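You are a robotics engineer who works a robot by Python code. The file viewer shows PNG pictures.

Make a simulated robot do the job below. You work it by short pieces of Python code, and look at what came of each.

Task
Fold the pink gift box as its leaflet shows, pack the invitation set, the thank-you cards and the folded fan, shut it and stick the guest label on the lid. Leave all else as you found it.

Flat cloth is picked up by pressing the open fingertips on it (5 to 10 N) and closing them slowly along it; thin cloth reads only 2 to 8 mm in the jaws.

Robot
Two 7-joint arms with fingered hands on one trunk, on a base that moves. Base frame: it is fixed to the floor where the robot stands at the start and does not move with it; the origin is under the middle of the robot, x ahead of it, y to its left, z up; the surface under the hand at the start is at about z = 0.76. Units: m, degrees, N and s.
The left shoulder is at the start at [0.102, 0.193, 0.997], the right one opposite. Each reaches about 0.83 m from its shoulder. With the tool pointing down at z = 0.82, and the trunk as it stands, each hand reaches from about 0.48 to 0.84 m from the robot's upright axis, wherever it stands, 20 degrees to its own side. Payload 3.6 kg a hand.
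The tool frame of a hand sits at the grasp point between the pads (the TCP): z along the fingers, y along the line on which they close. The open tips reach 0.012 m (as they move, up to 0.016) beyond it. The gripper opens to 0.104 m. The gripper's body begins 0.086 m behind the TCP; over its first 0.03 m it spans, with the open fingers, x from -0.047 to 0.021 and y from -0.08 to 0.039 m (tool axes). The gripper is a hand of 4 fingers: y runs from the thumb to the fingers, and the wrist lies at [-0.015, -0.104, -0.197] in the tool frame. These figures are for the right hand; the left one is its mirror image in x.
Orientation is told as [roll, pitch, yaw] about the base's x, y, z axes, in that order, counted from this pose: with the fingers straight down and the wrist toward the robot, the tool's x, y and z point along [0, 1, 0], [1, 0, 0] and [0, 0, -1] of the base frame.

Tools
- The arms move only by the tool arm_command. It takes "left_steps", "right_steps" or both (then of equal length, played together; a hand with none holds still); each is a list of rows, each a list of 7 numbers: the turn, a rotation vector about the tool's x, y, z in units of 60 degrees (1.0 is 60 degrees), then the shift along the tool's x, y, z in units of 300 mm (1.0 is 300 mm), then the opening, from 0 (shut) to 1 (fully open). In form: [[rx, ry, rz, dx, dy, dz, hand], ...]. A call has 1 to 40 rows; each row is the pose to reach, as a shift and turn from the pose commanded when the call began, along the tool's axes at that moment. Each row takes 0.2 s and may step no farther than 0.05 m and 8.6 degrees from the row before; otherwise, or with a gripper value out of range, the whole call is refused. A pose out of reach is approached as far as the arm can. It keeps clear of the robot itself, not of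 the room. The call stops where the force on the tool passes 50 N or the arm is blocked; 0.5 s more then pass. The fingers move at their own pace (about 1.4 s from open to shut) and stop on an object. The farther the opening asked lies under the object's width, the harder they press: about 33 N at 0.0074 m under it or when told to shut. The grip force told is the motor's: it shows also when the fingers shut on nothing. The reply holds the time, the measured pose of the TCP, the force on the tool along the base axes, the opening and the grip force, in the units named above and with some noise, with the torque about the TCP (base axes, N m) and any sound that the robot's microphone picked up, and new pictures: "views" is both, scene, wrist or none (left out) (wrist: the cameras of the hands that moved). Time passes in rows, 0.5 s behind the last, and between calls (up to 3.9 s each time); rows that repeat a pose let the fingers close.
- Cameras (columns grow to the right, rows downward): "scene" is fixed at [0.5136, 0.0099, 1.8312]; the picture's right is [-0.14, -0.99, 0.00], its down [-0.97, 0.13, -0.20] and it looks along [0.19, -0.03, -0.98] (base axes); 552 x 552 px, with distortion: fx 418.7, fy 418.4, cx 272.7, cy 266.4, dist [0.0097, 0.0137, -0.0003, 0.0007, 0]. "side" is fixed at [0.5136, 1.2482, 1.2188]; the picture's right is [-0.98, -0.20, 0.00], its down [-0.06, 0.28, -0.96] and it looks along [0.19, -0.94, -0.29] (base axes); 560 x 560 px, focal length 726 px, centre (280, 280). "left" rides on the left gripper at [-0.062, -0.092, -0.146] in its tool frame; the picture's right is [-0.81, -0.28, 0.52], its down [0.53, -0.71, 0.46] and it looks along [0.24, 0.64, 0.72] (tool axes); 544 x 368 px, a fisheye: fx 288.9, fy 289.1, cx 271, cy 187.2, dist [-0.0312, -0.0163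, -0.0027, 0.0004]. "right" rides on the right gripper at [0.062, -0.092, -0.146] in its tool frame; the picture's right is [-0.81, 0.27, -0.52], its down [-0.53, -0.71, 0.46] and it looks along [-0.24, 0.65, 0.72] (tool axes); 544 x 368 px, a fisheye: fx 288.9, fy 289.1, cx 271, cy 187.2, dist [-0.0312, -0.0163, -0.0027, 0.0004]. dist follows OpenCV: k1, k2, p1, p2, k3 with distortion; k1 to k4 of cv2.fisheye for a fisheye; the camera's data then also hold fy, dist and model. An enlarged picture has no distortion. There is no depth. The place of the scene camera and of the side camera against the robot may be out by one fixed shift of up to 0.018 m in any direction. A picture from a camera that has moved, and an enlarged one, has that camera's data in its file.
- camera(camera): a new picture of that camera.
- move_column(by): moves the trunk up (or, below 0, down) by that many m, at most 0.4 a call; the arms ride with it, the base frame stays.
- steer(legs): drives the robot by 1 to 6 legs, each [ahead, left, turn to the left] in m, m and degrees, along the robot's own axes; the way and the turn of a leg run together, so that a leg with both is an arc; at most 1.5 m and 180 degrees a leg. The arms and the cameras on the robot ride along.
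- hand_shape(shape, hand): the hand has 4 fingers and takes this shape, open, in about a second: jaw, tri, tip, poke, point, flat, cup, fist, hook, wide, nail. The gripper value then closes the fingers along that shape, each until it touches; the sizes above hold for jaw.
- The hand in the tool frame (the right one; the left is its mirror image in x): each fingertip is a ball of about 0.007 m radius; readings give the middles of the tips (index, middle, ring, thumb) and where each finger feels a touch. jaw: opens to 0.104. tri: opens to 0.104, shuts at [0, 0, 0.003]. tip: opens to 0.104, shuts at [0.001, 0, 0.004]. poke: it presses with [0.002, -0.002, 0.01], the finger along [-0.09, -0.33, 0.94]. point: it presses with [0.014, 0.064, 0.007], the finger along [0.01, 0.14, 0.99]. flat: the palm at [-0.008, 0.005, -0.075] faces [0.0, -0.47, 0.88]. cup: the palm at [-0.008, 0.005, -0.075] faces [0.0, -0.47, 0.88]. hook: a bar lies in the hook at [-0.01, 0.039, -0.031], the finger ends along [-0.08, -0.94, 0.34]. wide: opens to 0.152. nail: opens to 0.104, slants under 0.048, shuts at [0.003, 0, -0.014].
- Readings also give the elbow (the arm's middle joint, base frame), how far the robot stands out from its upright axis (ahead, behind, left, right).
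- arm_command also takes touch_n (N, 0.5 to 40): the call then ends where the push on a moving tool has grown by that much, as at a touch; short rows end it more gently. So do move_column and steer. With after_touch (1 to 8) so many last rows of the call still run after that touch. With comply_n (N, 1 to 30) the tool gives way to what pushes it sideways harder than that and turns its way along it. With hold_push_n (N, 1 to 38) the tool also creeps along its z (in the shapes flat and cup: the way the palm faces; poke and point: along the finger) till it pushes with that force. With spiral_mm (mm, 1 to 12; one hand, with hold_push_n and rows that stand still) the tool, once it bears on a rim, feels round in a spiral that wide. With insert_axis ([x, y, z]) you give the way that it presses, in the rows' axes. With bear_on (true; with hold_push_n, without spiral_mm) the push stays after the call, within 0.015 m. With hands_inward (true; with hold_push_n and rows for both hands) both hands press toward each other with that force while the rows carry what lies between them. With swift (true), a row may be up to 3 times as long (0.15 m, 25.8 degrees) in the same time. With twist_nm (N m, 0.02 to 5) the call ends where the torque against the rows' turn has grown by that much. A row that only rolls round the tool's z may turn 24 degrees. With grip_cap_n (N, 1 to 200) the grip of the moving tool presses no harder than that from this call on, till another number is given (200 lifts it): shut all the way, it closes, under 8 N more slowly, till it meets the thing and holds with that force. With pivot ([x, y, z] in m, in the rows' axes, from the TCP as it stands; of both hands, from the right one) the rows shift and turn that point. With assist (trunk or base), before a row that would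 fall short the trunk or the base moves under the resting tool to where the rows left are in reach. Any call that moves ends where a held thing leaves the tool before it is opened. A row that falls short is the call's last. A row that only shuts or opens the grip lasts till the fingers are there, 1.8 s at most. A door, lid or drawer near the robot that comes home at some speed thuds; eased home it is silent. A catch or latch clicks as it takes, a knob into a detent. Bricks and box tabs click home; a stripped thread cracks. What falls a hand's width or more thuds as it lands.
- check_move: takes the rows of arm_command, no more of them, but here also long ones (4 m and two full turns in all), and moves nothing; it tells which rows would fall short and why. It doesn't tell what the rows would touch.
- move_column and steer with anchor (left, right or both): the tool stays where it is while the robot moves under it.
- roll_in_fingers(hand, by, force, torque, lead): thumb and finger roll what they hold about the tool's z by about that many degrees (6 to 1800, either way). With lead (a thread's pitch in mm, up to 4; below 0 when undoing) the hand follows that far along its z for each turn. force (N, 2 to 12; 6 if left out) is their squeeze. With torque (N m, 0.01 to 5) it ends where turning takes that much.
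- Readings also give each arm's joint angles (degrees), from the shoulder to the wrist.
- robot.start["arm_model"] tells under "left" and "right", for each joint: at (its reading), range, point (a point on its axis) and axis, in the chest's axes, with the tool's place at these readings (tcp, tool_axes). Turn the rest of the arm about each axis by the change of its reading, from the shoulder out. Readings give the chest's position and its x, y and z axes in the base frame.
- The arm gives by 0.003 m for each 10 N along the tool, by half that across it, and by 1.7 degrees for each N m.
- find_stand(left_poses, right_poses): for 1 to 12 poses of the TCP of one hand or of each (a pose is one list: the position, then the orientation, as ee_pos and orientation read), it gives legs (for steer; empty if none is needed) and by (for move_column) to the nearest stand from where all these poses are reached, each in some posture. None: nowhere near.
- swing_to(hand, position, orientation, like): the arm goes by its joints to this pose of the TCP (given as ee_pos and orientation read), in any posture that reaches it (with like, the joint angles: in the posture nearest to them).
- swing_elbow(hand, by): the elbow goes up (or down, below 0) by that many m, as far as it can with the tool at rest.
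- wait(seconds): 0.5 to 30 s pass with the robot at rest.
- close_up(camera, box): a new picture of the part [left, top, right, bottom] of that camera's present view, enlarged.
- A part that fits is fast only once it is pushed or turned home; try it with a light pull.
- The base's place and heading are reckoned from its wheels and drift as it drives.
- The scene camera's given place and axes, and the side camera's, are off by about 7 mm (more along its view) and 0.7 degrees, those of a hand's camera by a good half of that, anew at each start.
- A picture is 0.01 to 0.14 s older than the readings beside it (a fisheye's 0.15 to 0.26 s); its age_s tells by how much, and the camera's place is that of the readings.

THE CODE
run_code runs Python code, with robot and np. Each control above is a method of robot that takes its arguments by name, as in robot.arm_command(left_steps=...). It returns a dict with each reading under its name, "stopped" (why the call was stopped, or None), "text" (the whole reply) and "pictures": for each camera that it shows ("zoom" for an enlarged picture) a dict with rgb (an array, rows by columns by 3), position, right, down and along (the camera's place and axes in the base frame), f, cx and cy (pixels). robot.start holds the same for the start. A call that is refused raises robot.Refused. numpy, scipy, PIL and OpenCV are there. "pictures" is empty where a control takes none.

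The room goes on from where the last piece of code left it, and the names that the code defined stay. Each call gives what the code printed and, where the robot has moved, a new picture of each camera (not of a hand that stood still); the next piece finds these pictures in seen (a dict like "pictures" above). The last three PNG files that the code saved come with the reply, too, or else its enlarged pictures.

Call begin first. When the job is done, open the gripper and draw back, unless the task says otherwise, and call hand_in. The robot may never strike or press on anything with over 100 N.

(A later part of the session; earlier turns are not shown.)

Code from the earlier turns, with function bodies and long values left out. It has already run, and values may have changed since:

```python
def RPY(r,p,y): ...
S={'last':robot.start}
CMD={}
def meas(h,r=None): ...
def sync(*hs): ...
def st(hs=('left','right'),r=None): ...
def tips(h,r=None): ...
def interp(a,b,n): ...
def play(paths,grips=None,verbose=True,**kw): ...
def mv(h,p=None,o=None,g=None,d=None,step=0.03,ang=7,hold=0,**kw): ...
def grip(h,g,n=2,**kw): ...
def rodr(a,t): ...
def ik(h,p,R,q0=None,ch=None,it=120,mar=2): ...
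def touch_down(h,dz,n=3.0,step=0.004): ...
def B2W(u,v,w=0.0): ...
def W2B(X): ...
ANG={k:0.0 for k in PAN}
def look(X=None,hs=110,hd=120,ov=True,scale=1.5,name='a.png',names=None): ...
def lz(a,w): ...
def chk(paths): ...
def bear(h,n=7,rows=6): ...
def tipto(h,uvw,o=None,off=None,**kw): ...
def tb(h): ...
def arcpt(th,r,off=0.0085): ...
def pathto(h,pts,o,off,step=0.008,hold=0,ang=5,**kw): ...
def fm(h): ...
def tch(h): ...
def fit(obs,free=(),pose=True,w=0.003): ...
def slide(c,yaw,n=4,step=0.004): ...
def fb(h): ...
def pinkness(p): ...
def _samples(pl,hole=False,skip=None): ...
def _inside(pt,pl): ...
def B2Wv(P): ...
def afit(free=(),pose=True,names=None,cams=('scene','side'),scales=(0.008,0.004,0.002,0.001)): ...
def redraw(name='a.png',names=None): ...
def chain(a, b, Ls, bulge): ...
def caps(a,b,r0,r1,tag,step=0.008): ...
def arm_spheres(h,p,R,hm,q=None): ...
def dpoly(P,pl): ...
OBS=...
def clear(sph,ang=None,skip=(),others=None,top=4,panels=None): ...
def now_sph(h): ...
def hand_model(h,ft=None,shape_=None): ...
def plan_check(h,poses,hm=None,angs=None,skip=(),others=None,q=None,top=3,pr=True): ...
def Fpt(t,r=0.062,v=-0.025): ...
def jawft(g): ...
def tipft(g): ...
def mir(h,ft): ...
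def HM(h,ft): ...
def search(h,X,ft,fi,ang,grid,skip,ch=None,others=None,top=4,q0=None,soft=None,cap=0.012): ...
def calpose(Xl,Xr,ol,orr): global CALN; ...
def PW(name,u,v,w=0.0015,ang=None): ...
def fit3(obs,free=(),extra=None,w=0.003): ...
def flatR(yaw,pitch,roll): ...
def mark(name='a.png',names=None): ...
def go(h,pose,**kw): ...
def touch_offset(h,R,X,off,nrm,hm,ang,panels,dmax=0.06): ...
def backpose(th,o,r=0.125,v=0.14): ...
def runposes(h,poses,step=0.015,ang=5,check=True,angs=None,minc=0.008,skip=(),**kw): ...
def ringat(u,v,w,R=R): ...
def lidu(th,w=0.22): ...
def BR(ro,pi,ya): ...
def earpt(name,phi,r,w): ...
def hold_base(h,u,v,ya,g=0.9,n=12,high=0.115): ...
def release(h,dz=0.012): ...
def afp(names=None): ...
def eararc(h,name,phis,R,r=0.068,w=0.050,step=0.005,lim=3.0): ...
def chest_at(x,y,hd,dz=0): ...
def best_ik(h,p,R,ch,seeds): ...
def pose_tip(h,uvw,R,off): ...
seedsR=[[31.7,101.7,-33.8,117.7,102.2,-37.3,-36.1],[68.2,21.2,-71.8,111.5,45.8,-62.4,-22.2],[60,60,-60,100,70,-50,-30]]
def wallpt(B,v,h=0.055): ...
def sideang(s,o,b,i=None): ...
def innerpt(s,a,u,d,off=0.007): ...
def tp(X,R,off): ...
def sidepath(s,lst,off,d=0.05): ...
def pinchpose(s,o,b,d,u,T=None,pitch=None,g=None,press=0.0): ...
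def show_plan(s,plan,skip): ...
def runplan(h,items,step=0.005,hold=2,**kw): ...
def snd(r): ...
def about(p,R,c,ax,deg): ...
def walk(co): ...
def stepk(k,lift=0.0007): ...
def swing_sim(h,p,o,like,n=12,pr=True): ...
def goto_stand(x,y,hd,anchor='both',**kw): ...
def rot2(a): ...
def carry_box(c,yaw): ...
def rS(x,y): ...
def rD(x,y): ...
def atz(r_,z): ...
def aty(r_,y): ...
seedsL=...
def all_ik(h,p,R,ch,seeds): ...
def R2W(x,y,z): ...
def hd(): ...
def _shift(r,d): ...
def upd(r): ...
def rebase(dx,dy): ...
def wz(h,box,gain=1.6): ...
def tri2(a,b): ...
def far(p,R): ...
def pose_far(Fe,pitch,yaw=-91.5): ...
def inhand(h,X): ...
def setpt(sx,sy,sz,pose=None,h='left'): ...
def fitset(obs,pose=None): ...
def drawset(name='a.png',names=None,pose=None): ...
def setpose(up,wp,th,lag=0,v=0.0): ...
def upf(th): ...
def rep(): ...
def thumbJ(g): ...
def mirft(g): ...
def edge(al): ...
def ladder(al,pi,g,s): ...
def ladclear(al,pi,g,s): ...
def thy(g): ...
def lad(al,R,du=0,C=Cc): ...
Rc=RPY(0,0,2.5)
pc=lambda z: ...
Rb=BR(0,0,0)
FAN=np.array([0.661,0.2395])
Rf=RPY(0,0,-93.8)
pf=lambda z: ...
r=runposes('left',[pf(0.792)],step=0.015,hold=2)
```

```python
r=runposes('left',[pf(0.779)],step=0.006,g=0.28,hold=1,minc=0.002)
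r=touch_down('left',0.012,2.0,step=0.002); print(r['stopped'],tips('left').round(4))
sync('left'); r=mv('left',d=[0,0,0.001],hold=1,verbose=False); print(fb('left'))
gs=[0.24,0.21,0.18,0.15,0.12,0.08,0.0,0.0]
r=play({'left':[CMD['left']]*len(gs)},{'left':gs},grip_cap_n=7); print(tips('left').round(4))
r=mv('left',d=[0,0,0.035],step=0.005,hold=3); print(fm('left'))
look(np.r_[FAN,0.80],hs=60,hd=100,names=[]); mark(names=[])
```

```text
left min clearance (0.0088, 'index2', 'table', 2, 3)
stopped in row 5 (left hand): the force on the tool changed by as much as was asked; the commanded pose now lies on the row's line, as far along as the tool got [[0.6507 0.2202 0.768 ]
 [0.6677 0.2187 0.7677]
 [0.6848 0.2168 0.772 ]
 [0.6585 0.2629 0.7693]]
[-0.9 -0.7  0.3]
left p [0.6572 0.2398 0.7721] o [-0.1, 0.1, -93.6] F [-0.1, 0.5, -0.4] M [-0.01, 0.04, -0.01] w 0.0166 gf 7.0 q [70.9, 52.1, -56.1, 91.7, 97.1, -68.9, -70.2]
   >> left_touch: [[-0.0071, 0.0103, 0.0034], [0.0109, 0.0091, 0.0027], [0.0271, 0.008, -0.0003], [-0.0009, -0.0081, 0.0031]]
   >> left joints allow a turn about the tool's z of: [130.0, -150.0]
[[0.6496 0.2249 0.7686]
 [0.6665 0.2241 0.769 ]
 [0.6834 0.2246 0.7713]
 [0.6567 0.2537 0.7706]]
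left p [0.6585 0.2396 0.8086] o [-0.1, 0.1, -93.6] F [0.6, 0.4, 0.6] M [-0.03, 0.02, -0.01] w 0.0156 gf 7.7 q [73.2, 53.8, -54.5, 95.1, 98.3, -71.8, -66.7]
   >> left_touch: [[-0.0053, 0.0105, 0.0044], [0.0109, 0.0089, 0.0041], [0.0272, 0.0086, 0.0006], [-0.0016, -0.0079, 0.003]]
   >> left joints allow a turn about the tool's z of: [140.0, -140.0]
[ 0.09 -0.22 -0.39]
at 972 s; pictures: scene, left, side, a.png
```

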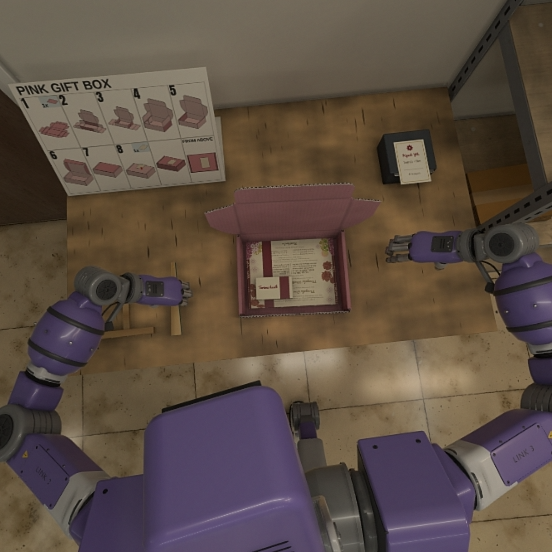

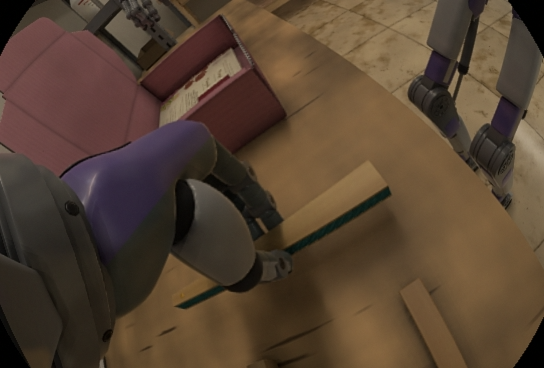

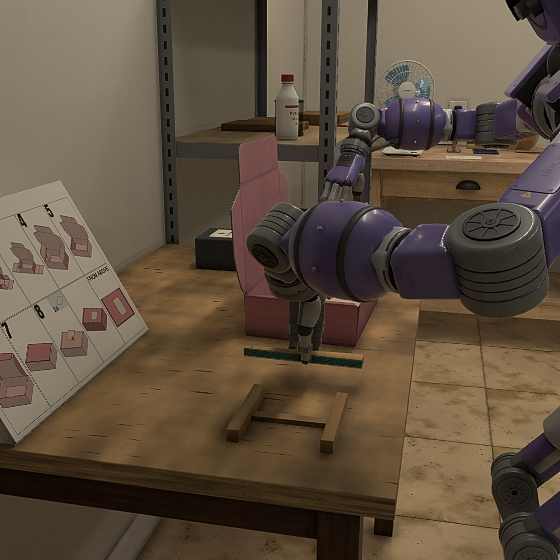

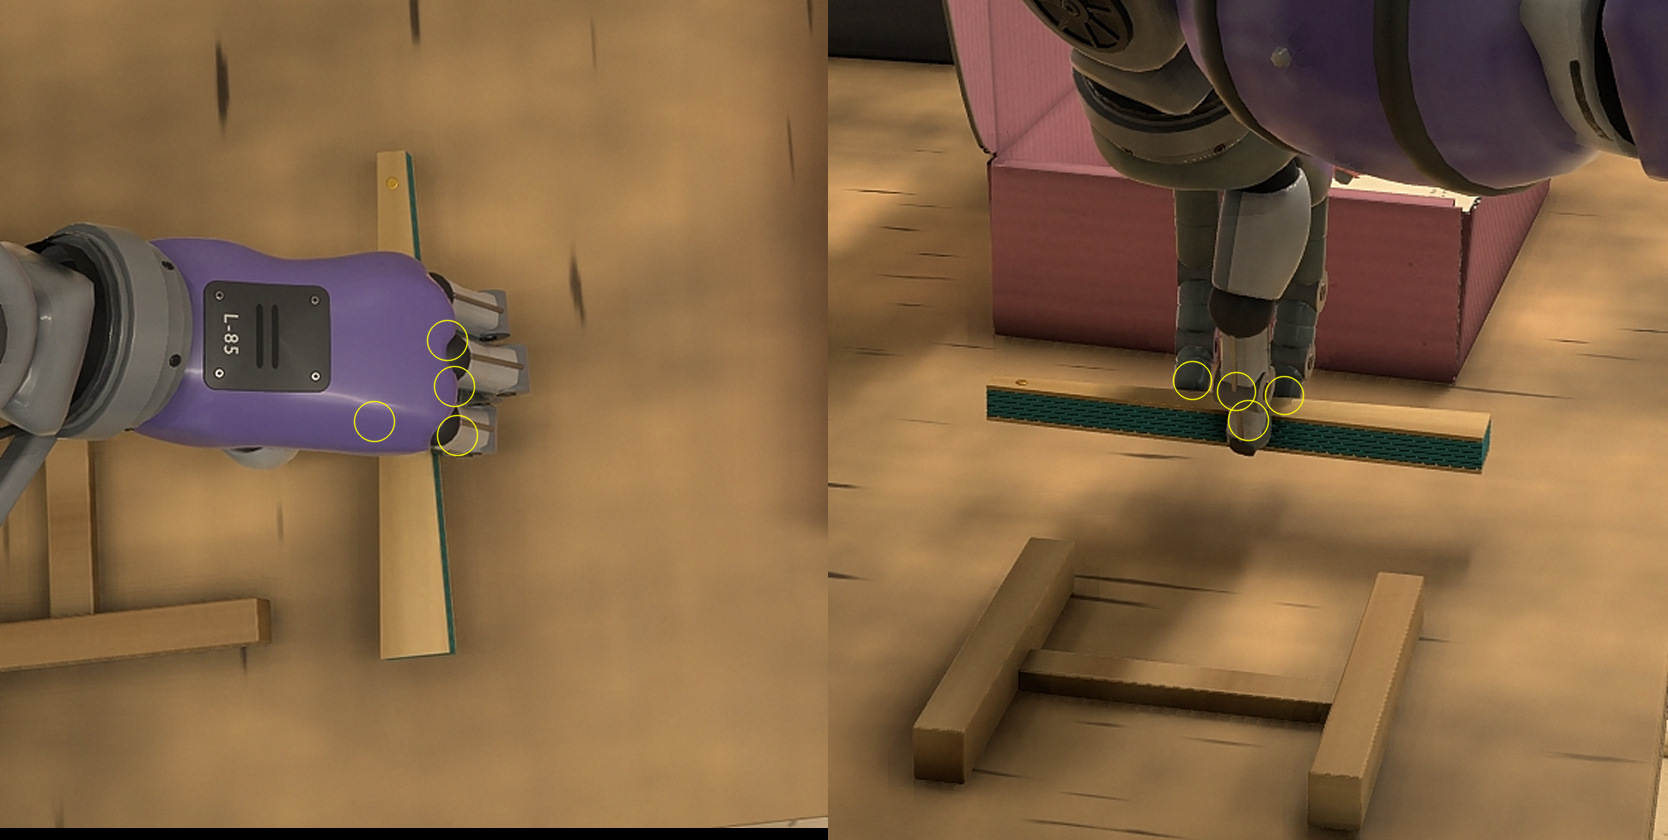

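```python
r=runposes('left',[(np.array([0.66,0.24,0.885]),Rf),(np.array([0.67,0.20,0.885]),Rb),(B2W(0.02,-0.007,0.125),Rb)],step=0.02,ang=4)
r=runposes('left',[(B2W(0.042,-0.007,0.08),Rb),(B2W(0.042,-0.007,0.036),Rb)],step=0.01,hold=1,minc=0.002); print(S['last']['left_grip_width'])
r=touch_down('left',0.012,1.5,step=0.0015); print(r['stopped'],W2B(meas('left')[0]),tb('left'))
look(B2W(0,0,0.06),hs=100,hd=110); mark(names=[])
```

```text
left min clearance (0.0371, 'index0', 'lid', 40, 41)
left min clearance (0.0095, 'index2', 'set', 10, 11)
0.0153
stopped in row 6 (left hand): the force on the tool changed by as much as was asked; the commanded pose now lies on the row's line, as far along as the tool got [ 0.0422 -0.0061  0.0283] [[ 0.0572 -0.0123  0.0243]
 [ 0.0557  0.0049  0.0247]
 [ 0.0554  0.022   0.0289]
 [ 0.0286 -0.0059  0.0256]]
at 985 s; pictures: scene, left, side, a.png
```

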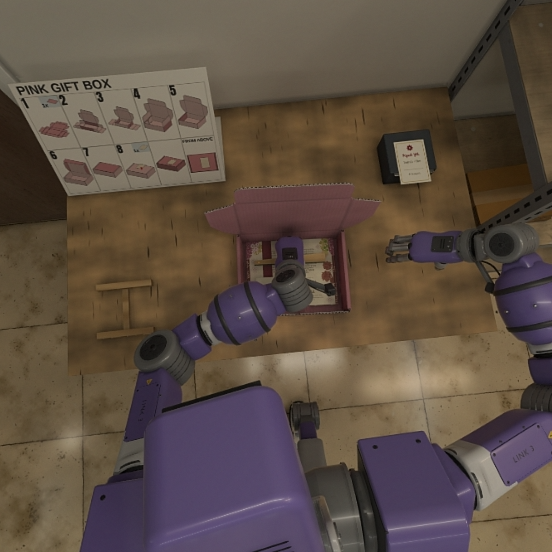

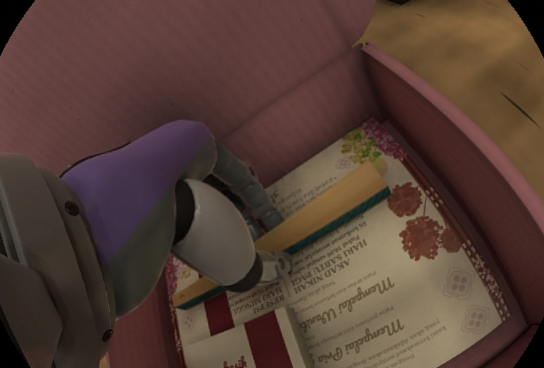

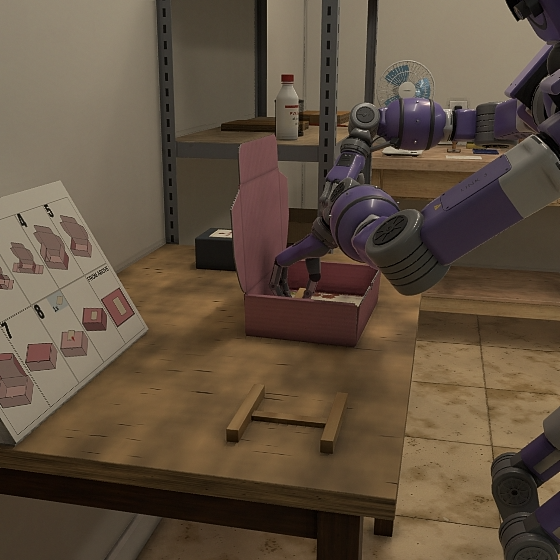

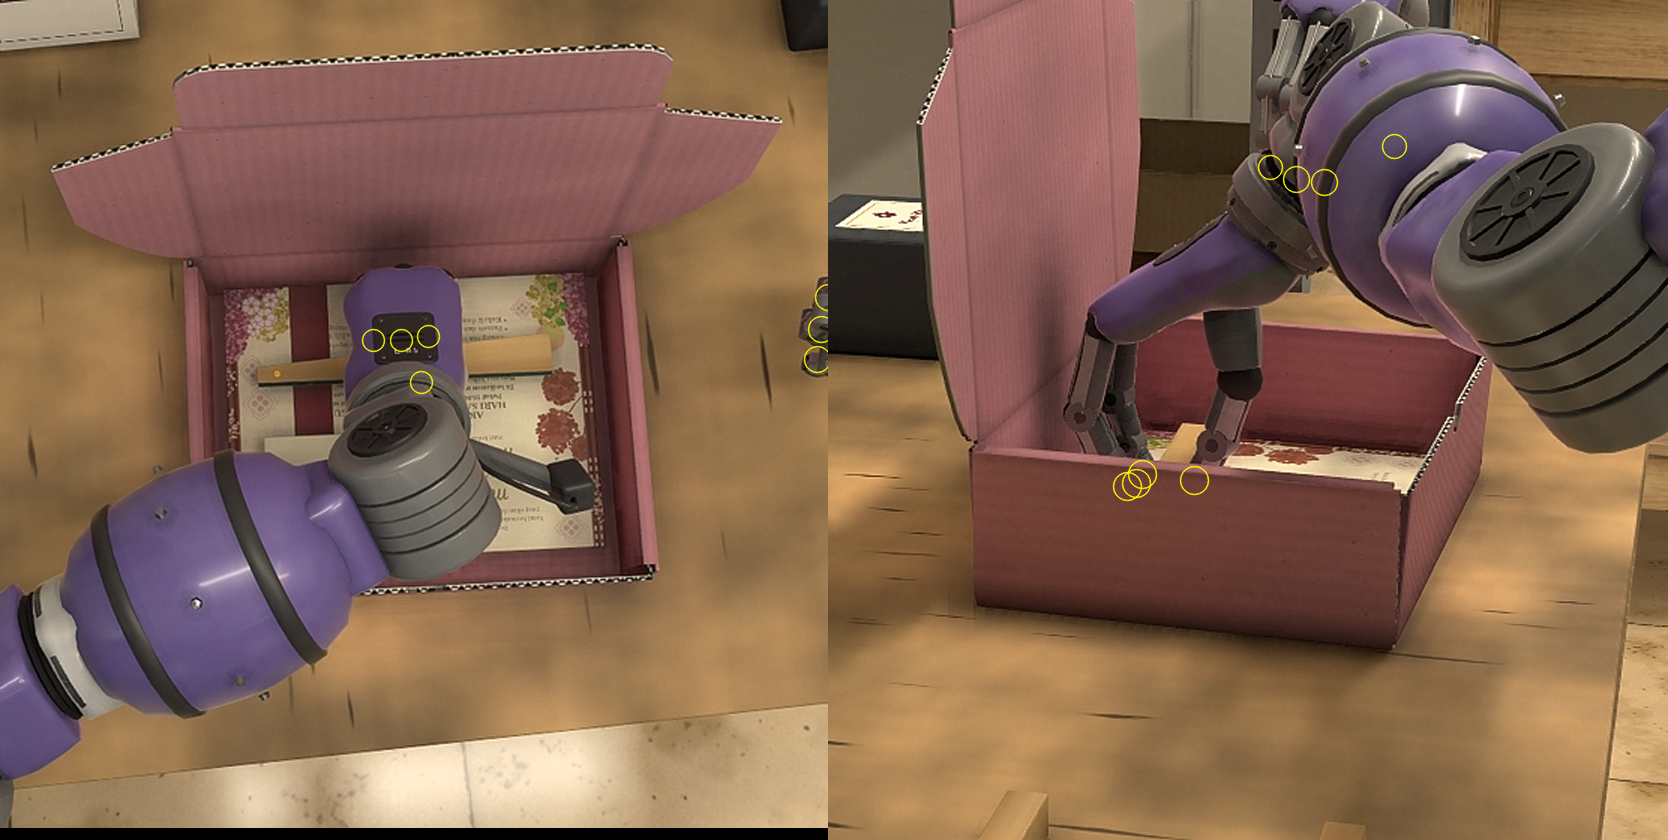

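```python
sync('left'); mv('left',d=[0,0,0.001],verbose=False)
r=grip('left',0.27,4,verbose=False); print(S['last']['left_grip_width'],tch('left'))
r=runposes('left',[(B2W(0.042,-0.006,0.06),Rb),(B2W(0.02,0.0,0.13),Rb)],step=0.01,minc=-0.02); print(fb('left'))
r=runposes('left',[(np.array([0.66,0.27,0.92]),RPY(0,0,-30))],step=0.025,g=0.5,grip_cap_n=200)
OBS['fan']=([0.715,-0.15,0.775],[0.745,0.04,0.79])
look(B2W(0,0,0.06),hs=100,hd=110); mark(names=[])
```

```text
0.0273 None
left min clearance (0.0049, 'ring0', 'lid', 0, 12)
[-0.5 -0.7 -0.1]
left min clearance (0.0368, 'ring0', 'lid', 0, 14)
at 993 s; pictures: scene, left, side, a.png
```

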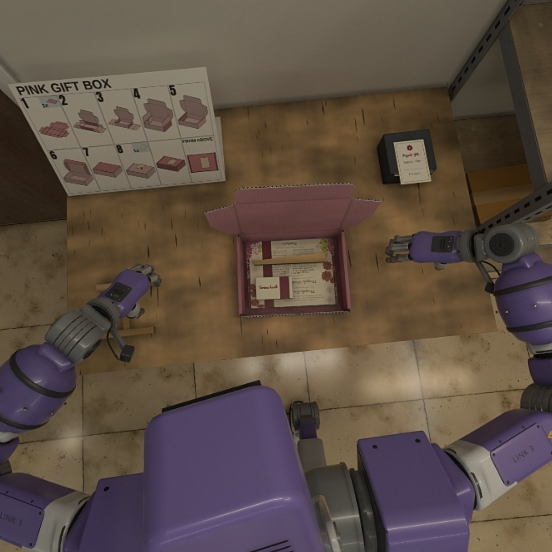

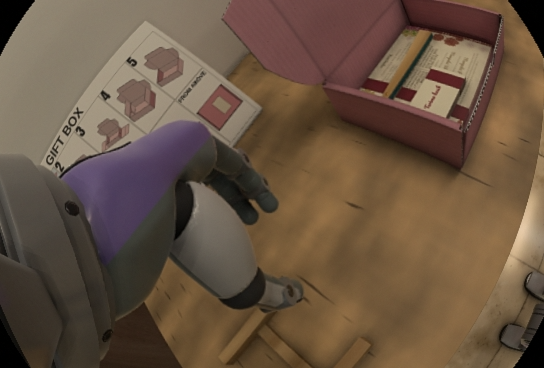

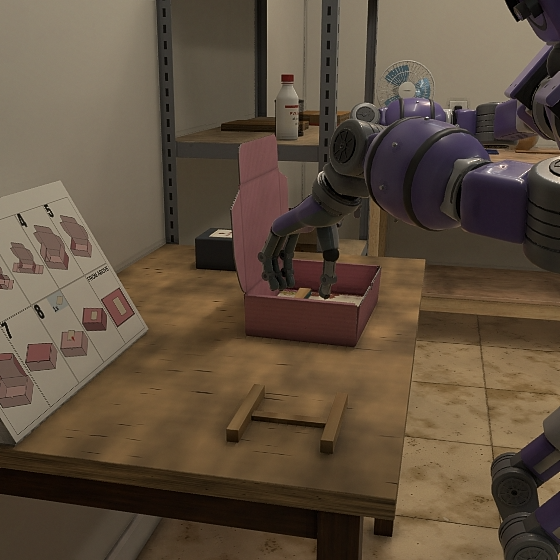

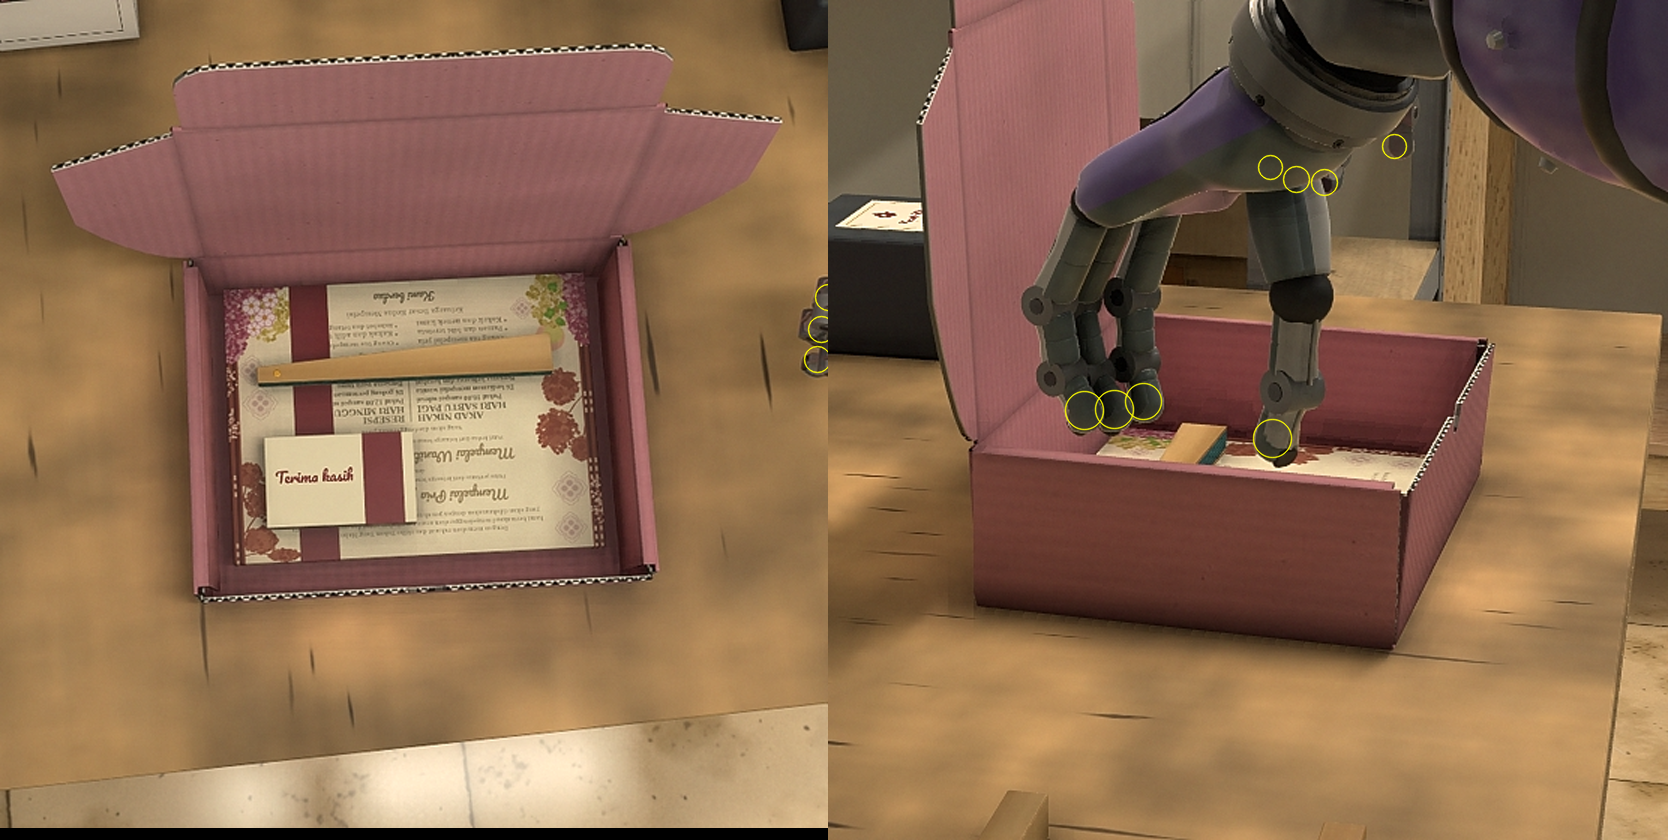

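```python
GW=0.85
def wingpose(h,phi,d,ya,hh=0.095,gap=0.0,ro=90):
    sg=1 if h=='left' else -1; nm='wL' if h=='left' else 'wR'
    A=dict(ANG); A[nm]=phi
    X=PW(nm,0.17+hh,sg*(0.12+d),-0.007-gap,A)
    R=rodr(np.array([0,0,1.]),np.radians(sg*ya))@BR(-sg*ro,0,0)
    off=np.array([sg*0.011,0.0075+0.052*GW,0.004])
    return tp(X,R,off),A
P_,A_=wingpose('left',0,0.054,0); print(P_[1].round(2),W2B(P_[0]))
for st_ in ((0.2,-0.013,-4.5),(0.17,-0.013,-4.5),(0.2,0.045,0)):
    ch=chest_at(*st_); print(st_)
    for h,seeds in (('left',seedsL),('right',seedsR)):
        q=None; out=[]
        for phi,d,ya in ((0,0.054,0),(45,0.048,10),(90,0.043,20),(130,0.04,30)):
            (p,R),A=wingpose(h,phi,d,ya)
            if q is None:
                al=all_ik(h,p,R,ch,seeds); print('  ',h,al[:3]); q,e=ik(h,p,R,np.array(S['last'][h+'_joint angles']),ch,it=100,mar=3)
            q,e=ik(h,p,R,q,ch,it=60,mar=3); out.append((round(float(e),3),q.round(0).astype(int).tolist()))
        print('     ',out)
```

```text
[[ 0.    1.   -0.08]
 [ 0.   -0.08 -1.  ]
 [-1.    0.   -0.  ]] [0.0636 0.178  0.1797]
(0.2, -0.013, -4.5)
   left [(46, [93, 63, -98, 86, 36, 40, 126]), (39, [82, 63, -83, 86, 25, 38, 133]), (4, [52, 54, -36, 86, 160, -37, -15])]
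      [(0.0, [47, 48, -24, 86, 144, -40, -5]), (0.0, [32, 51, -19, 106, 144, -19, -5]), (0.0, [28, 50, -25, 118, 139, 4, -6]), (0.0, [34, 45, -37, 122, 138, 25, -11])]
   right [(22, [46, 47, -22, 86, 141, -41, -3]), (19, [47, 48, -24, 86, 144, -41, -5]), (10, [50, 52, -31, 86, 153, -38, -11])]
      [(0.0, [49, 51, -30, 86, 152, -38, -10]), (0.0, [33, 54, -23, 106, 154, -17, -15]), (0.0, [28, 49, -24, 118, 151, 4, -18]), (0.0, [30, 40, -31, 122, 146, 22, -23])]
(0.17, -0.013, -4.5)
   left [(43, [97, 58, -102, 78, 37, 43, 129]), (37, [88, 59, -89, 78, 26, 41, 135]), (7, [58, 50, -38, 78, 156, -40, -13])]
      [(0.0, [53, 44, -25, 78, 140, -44, -3]), (0.0, [38, 48, -21, 99, 139, -22, -1]), (0.0, [36, 49, -30, 113, 135, 3, 1]), (0.0, [44, 46, -44, 117, 136, 26, -4])]
   right [(28, [52, 42, -22, 78, 136, -45, 0]), (22, [53, 44, -26, 78, 141, -43, -4]), (14, [56, 47, -33, 78, 149, -41, -8])]
      [(0.0, [55, 47, -31, 78, 148, -41, -7]), (0.0, [40, 51, -26, 100, 148, -19, -9]), (0.0, [36, 49, -30, 113, 145, 4, -10]), (0.0, [39, 42, -38, 117, 142, 23, -14])]
(0.2, 0.045, 0)
   left [(46, [96, 52, -101, 87, 43, 33, 118]), (40, [100, 51, -107, 87, 49, 35, 115]), (14, [60, 44, -44, 87, 150, -30, -9])]
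      [(0.0, [53, 36, -28, 87, 127, -37, 6]), (0.0, [44, 43, -33, 106, 120, -13, 14]), (0.0, [58, 49, -63, 116, 127, 22, 12]), (0.0, [62, 41, -70, 118, 134, 42, 0])]
   right [(5, [41, 57, -20, 79, 158, -48, -14]), (4, [42, 58, -21, 79, 160, -48, -15]), (3, [42, 58, -22, 79, 161, -48, -15])]
      [(0.0, [42, 58, -22, 79, 161, -47, -15]), (0.0, [19, 57, -5, 101, 161, -28, -18]), (0.0, [12, 51, -3, 116, 158, -7, -22]), (0.0, [15, 43, -10, 122, 154, 11, -26])]
at 993 s; pictures: none, as the robot has not moved
```

```python
def wingpose(h,phi,d,ya=0,hh=0.105,gap=0.0,ro=55):
    sg=1 if h=='left' else -1; nm='wL' if h=='left' else 'wR'
    A=dict(ANG); A[nm]=phi
    X=PW(nm,0.17+hh,sg*(0.12+d),-0.007-gap,A)
    R=rodr(np.array([0,0,1.]),np.radians(sg*ya))@BR(-sg*ro,0,0)
    off=np.array([-sg*0.006,0.0075+0.052*GW,0.0035])
    return tp(X,R,off),A
for st_ in ((0.2,-0.013,-4.5),):
  ch=chest_at(*st_); print(st_)
  for ro in (45,55,65):
    for h,seeds in (('left',seedsL),('right',seedsR)):
        q=np.array(S['last'][h+'_joint angles']); out=[]; cl=[]
        hm=hand_model(h,mirft(GW) if h=='left' else jawft(GW),'jaw')
        for phi,d,ya in ((0,0.052,0),(45,0.047,0),(90,0.043,5),(130,0.04,10)):
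            (p,R),A=wingpose(h,phi,d,ya,ro=ro)
            q,e=ik(h,p,R,q,ch,it=100,mar=3); out.append((round(float(e),3),q.round(0).astype(int).tolist()))
            cl.append(clear(arm_spheres(h,p,R,hm),A,skip=(('index2','wL'),('index2','wR')),top=2))
        print(ro,h,out); 
        if h=='left': print('     ',cl)
```

```text
(0.2, -0.013, -4.5)
45 left [(0.0, [66, 61, -38, 105, 82, -44, 42]), (0.0, [61, 66, -38, 114, 77, -41, 50]), (0.0, [60, 64, -39, 124, 57, -43, 73]), (0.0, [61, 56, -40, 127, 44, -52, 85])]
      [[(0.0008, 'middle2', 'wL'), (0.0445, 'index2', 'lid')], [(0.0088, 'middle2', 'wL'), (0.0396, 'index2', 'lid')], [(0.0109, 'index1', 'wL'), (0.0334, 'index1', 'lid')], [(0.0059, 'index1', 'wL'), (0.0223, 'index1', 'lid')]]
45 right [(0.0, [73, 64, -48, 105, 85, -39, 43]), (0.0, [70, 69, -49, 114, 79, -36, 52]), (0.0, [69, 67, -50, 124, 57, -39, 77]), (0.0, [69, 60, -50, 127, 43, -48, 90])]
55 left [(0.0, [61, 61, -37, 101, 97, -37, 32]), (0.0, [57, 66, -37, 111, 93, -31, 39]), (0.0, [57, 67, -41, 121, 64, -29, 71]), (0.0, [56, 59, -40, 125, 44, -38, 88])]
      [[(0.0009, 'middle2', 'wL'), (0.0446, 'index2', 'lid')], [(0.0072, 'middle2', 'wL'), (0.0396, 'index2', 'lid')], [(0.0093, 'middle2', 'wL'), (0.0344, 'index1', 'lid')], [(0.0075, 'index1', 'wL'), (0.0225, 'index1', 'lid')]]
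55 right [(0.0, [69, 65, -48, 101, 102, -31, 30]), (0.0, [66, 70, -50, 111, 97, -26, 38]), (0.0, [68, 70, -55, 121, 61, -24, 76]), (0.0, [65, 63, -51, 125, 40, -33, 96])]
65 left [(0.0, [56, 59, -34, 97, 113, -34, 19]), (0.0, [51, 64, -33, 107, 112, -27, 23]), (0.0, [58, 69, -49, 117, 78, -13, 61]), (0.0, [57, 63, -47, 122, 38, -21, 99])]
      [[(0.001, 'middle2', 'wL'), (0.0446, 'index2', 'lid')], [(0.0054, 'middle2', 'wL'), (0.0396, 'index2', 'lid')], [(0.0067, 'middle2', 'wL'), (0.0349, 'index2', 'lid')], [(0.0052, 'middle2', 'wL'), (0.0226, 'index1', 'lid')]]
65 right [(0.0, [62, 63, -44, 97, 122, -29, 14]), (0.0, [58, 68, -44, 107, 121, -23, 17]), (0.0, [75, 72, -68, 117, 73, -7, 70]), (0.0, [62, 65, -54, 122, 33, -19, 106])]
at 993 s; pictures: none, as the robot has not moved
```

```python
r=goto_stand(0.2,-0.013,-4.5); st()
R=BR(0,0,30)
r=runposes('right',[(B2W(-0.03,-0.055,0.125),R)],step=0.02,g=0.6,hold=1)
r=runposes('right',[(B2W(-0.03,-0.055,0.036),R)],step=0.012,hold=1,minc=0.002); print(tb('right'))
touch_down('right',0.012,3,step=0.002); bear('right',14,6); print(tb('right'),fb('right'))
look(B2W(0,0,0.1),hs=110,hd=130); mark()
```

```text
None [np.float64(0.1998), np.float64(-0.0121), -4.3] []
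left p [0.6602 0.2716 0.9201] o [-0.1, 0.2, -30.2] F [-0.2, -0.1, -0.1] M [-0.01, 0.0, 0.01] w 0.0507 gf 0.1 q [62.8, 92.8, -43.4, 123.7, 81.2, -44.3, 9.1]
right p [ 0.6685 -0.3221  0.9007] o [-0.6, 0.0, 71.1] F [-0.5, -0.2, -1.0] M [0.02, 0.01, 0.03] w 0.0935 gf 0.0 q [73.7, 62.2, -39.9, 95.4, 100.4, -76.8, -53.9]
right min clearance (0.0422, 'thumb2', 'bR', 8, 11)
right min clearance (0.0086, 'ring2', 'fan', 7, 8)
[[ 0.0006 -0.0307  0.0332]
 [ 0.0083 -0.0449  0.0327]
 [ 0.0176 -0.0593  0.037 ]
 [-0.063  -0.0748  0.0331]]
right p [ 0.6565 -0.1018  0.787 ] o [-0.1, -0.3, 25.8] F [-2.0, -0.7, 14.3] M [-0.08, 0.05, 0.0] w 0.0626 gf 0.0 q [62.7, 37.9, -58.1, 117.8, 28.3, -69.3, 35.0]
   >> right_touch: [[0.0098, 0.0427, 0.0119], [-0.0085, 0.0373, 0.0121], -, [0.0036, -0.0452, 0.0116]]
   >> right joints allow a turn about the tool's z of: [70.0, -210.0]
[[ 0.0015 -0.0276  0.024 ]
 [ 0.0107 -0.0426  0.0238]
 [ 0.0199 -0.0571  0.0282]
 [-0.0625 -0.0731  0.0253]] [-0.6 -0.6 12.8]
at 1005 s; pictures: scene, right, side, a.png
```

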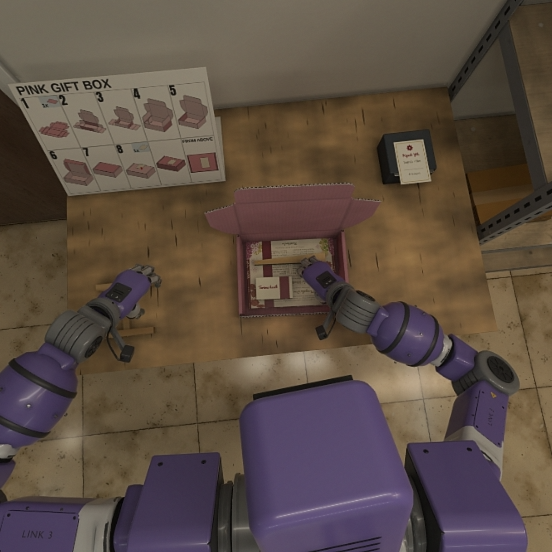

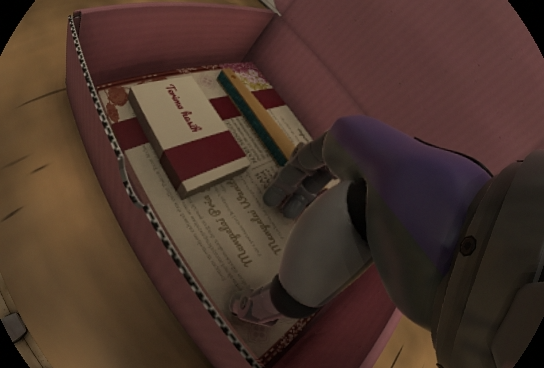

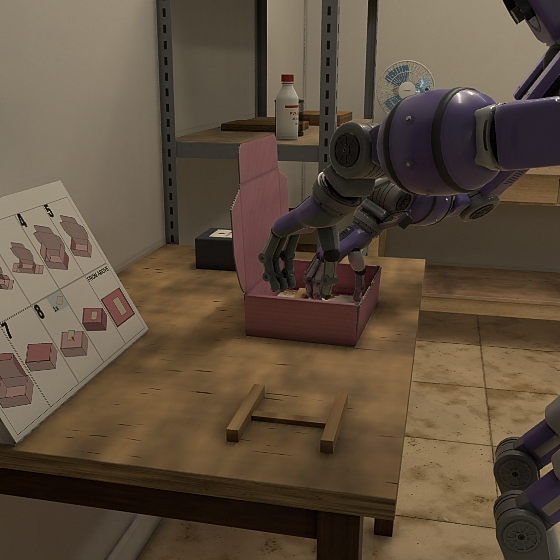

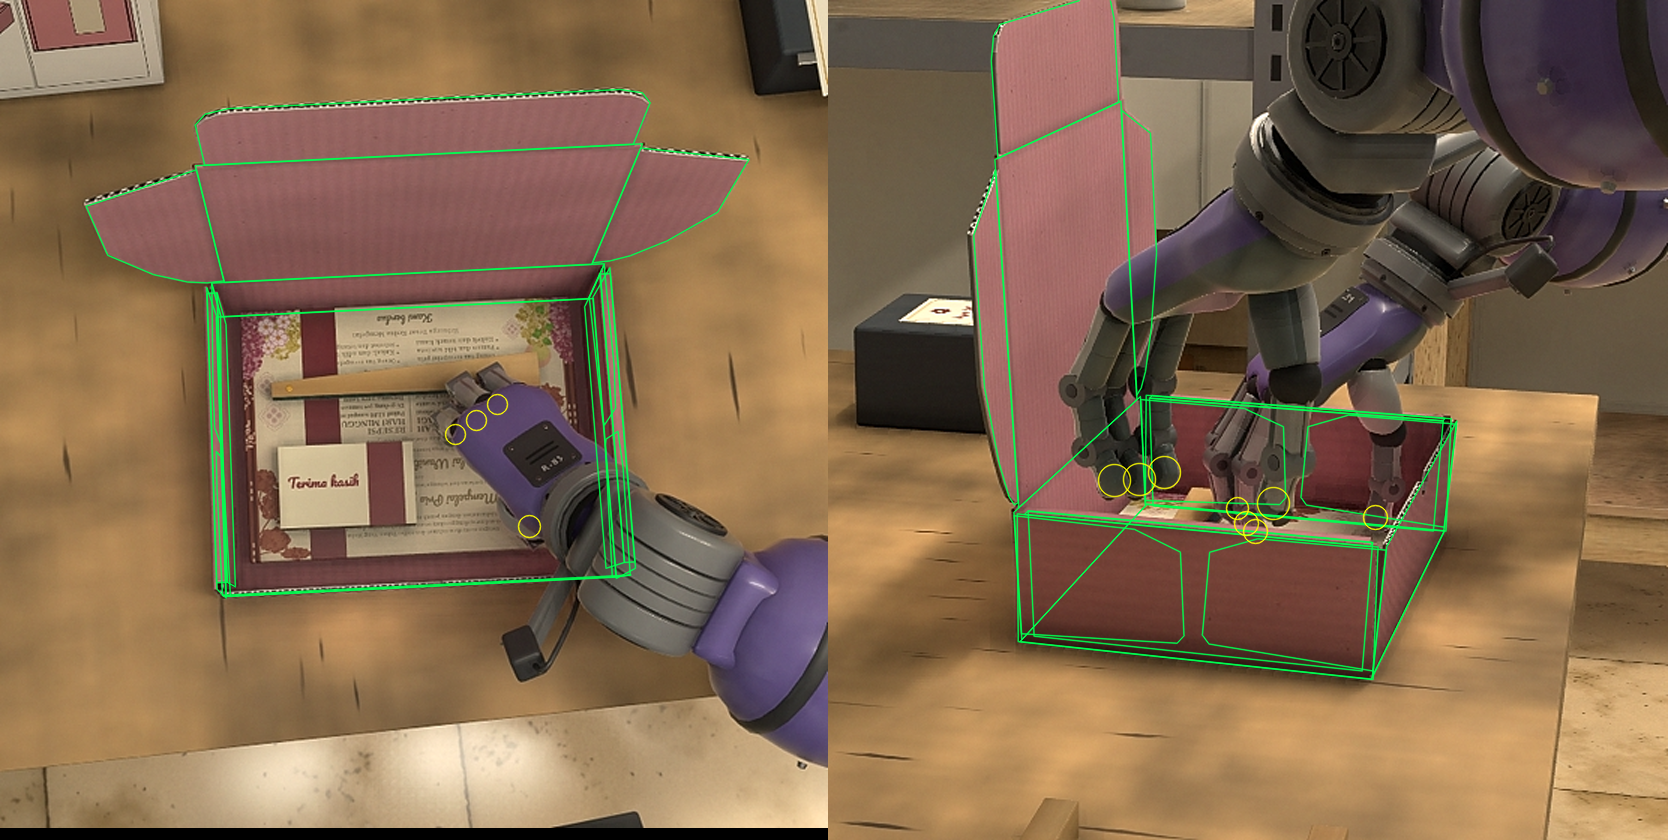

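```python
RO=48
def wp(h,phi,d,ya=0,gap=0.0,hh=0.105): return wingpose(h,phi,d,ya,hh,gap,RO)[0]
r=runposes('left',[wp('left',7.6,0.11,0,0.008)],step=0.02,g=GW)
r=runposes('left',[wp('left',7.6,0.053,0,0.006)],step=0.01,hold=2,minc=0.002); st('left'); print(tb('left'))
look(B2W(0.05,0.08,0.15),hs=75,hd=100); mark()
```

```text
left min clearance (0.0393, 'index2', 'wL', 10, 11)
left min clearance (0.0059, 'index2', 'wL', 5, 6)
left p [0.7655 0.1247 0.9342] o [-47.7, 0.0, -4.2] F [0.0, 0.5, -0.7] M [0.02, -0.01, 0.02] w 0.0888 gf 0.0 q [68.6, 64.0, -45.1, 104.1, 88.4, -37.1, 39.8]
   >> right_touch: [-, [-0.0081, 0.0383, 0.0117], -, [0.0036, -0.0429, 0.0118]]
   >> left joints allow a turn about the tool's z of: [120.0, -160.0]
[[0.1151 0.1755 0.1767]
 [0.115  0.1869 0.1645]
 [0.1149 0.1987 0.1539]
 [0.0112 0.1793 0.1728]]
at 1009 s; pictures: scene, left, side, a.png
```

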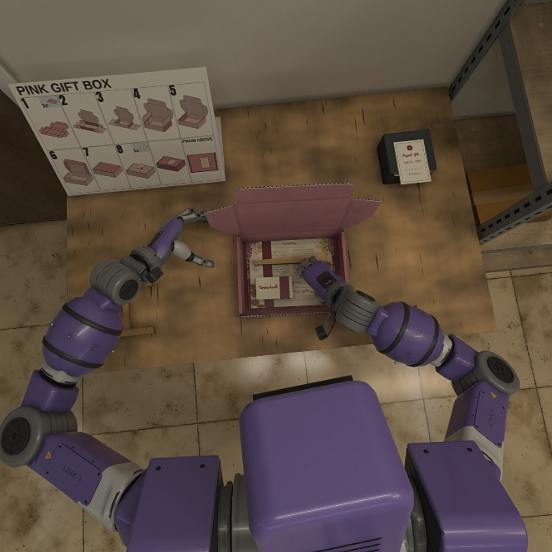

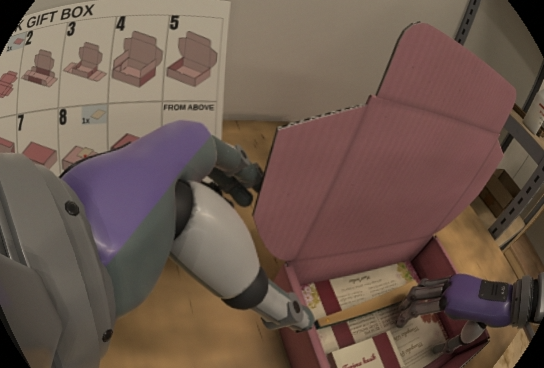

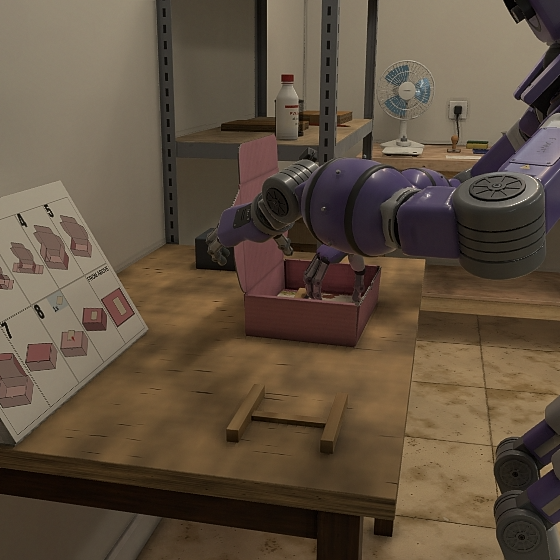

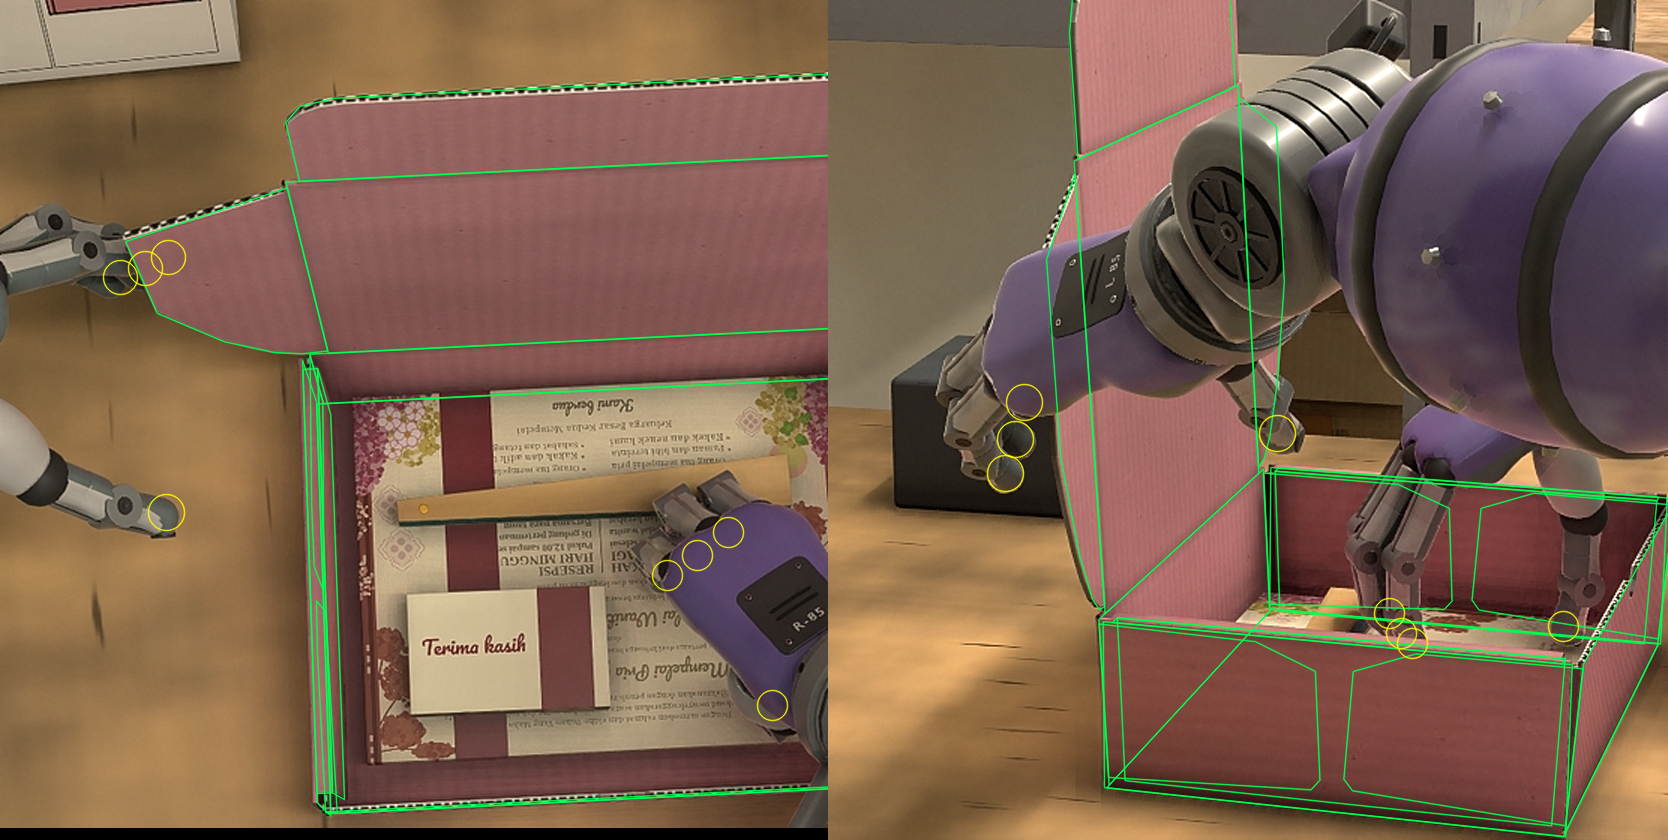

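```python
def dphi(phi): return float(np.interp(phi,[7,50,90,130],[0.053,0.047,0.043,0.040]))
def yphi(phi): return float(np.interp(phi,[0,45,130],[0,0,10]))
def sweep(h,a,b,n=None,**kw):
    n=n or max(2,int(abs(b-a)/3)); P=[wp(h,x,dphi(x),yphi(x)) for x in np.linspace(a,b,n+1)[1:]]
    r=runposes(h,P,step=0.004,ang=3,hold=3,check=False,**kw); o='right' if h=='left' else 'left'
    print(b,'F',fb(h),'other',fb(o),tch(h),snd(r)); return r
sweep('left',5,30); sweep('left',30,52)
look(B2W(0.05,0.08,0.15),hs=75,hd=130); A=ANG['wL']; ANG['wL']=52; mark(); ANG['wL']=A
```

```text
30 F [ 1.3  0.5 -0.2] other [-0.5 -0.1 13.7] [[-0.0076, 0.0446, 0.0046], None, None, None] []
52 F [ 2.3  1.1 -0.3] other [-0.5  0.3 13.4] [[-0.0056, 0.0463, 0.005], [0.0111, 0.0472, 0.0058], None, None] []
at 1015 s; pictures: scene, right, left, side, a.png
```

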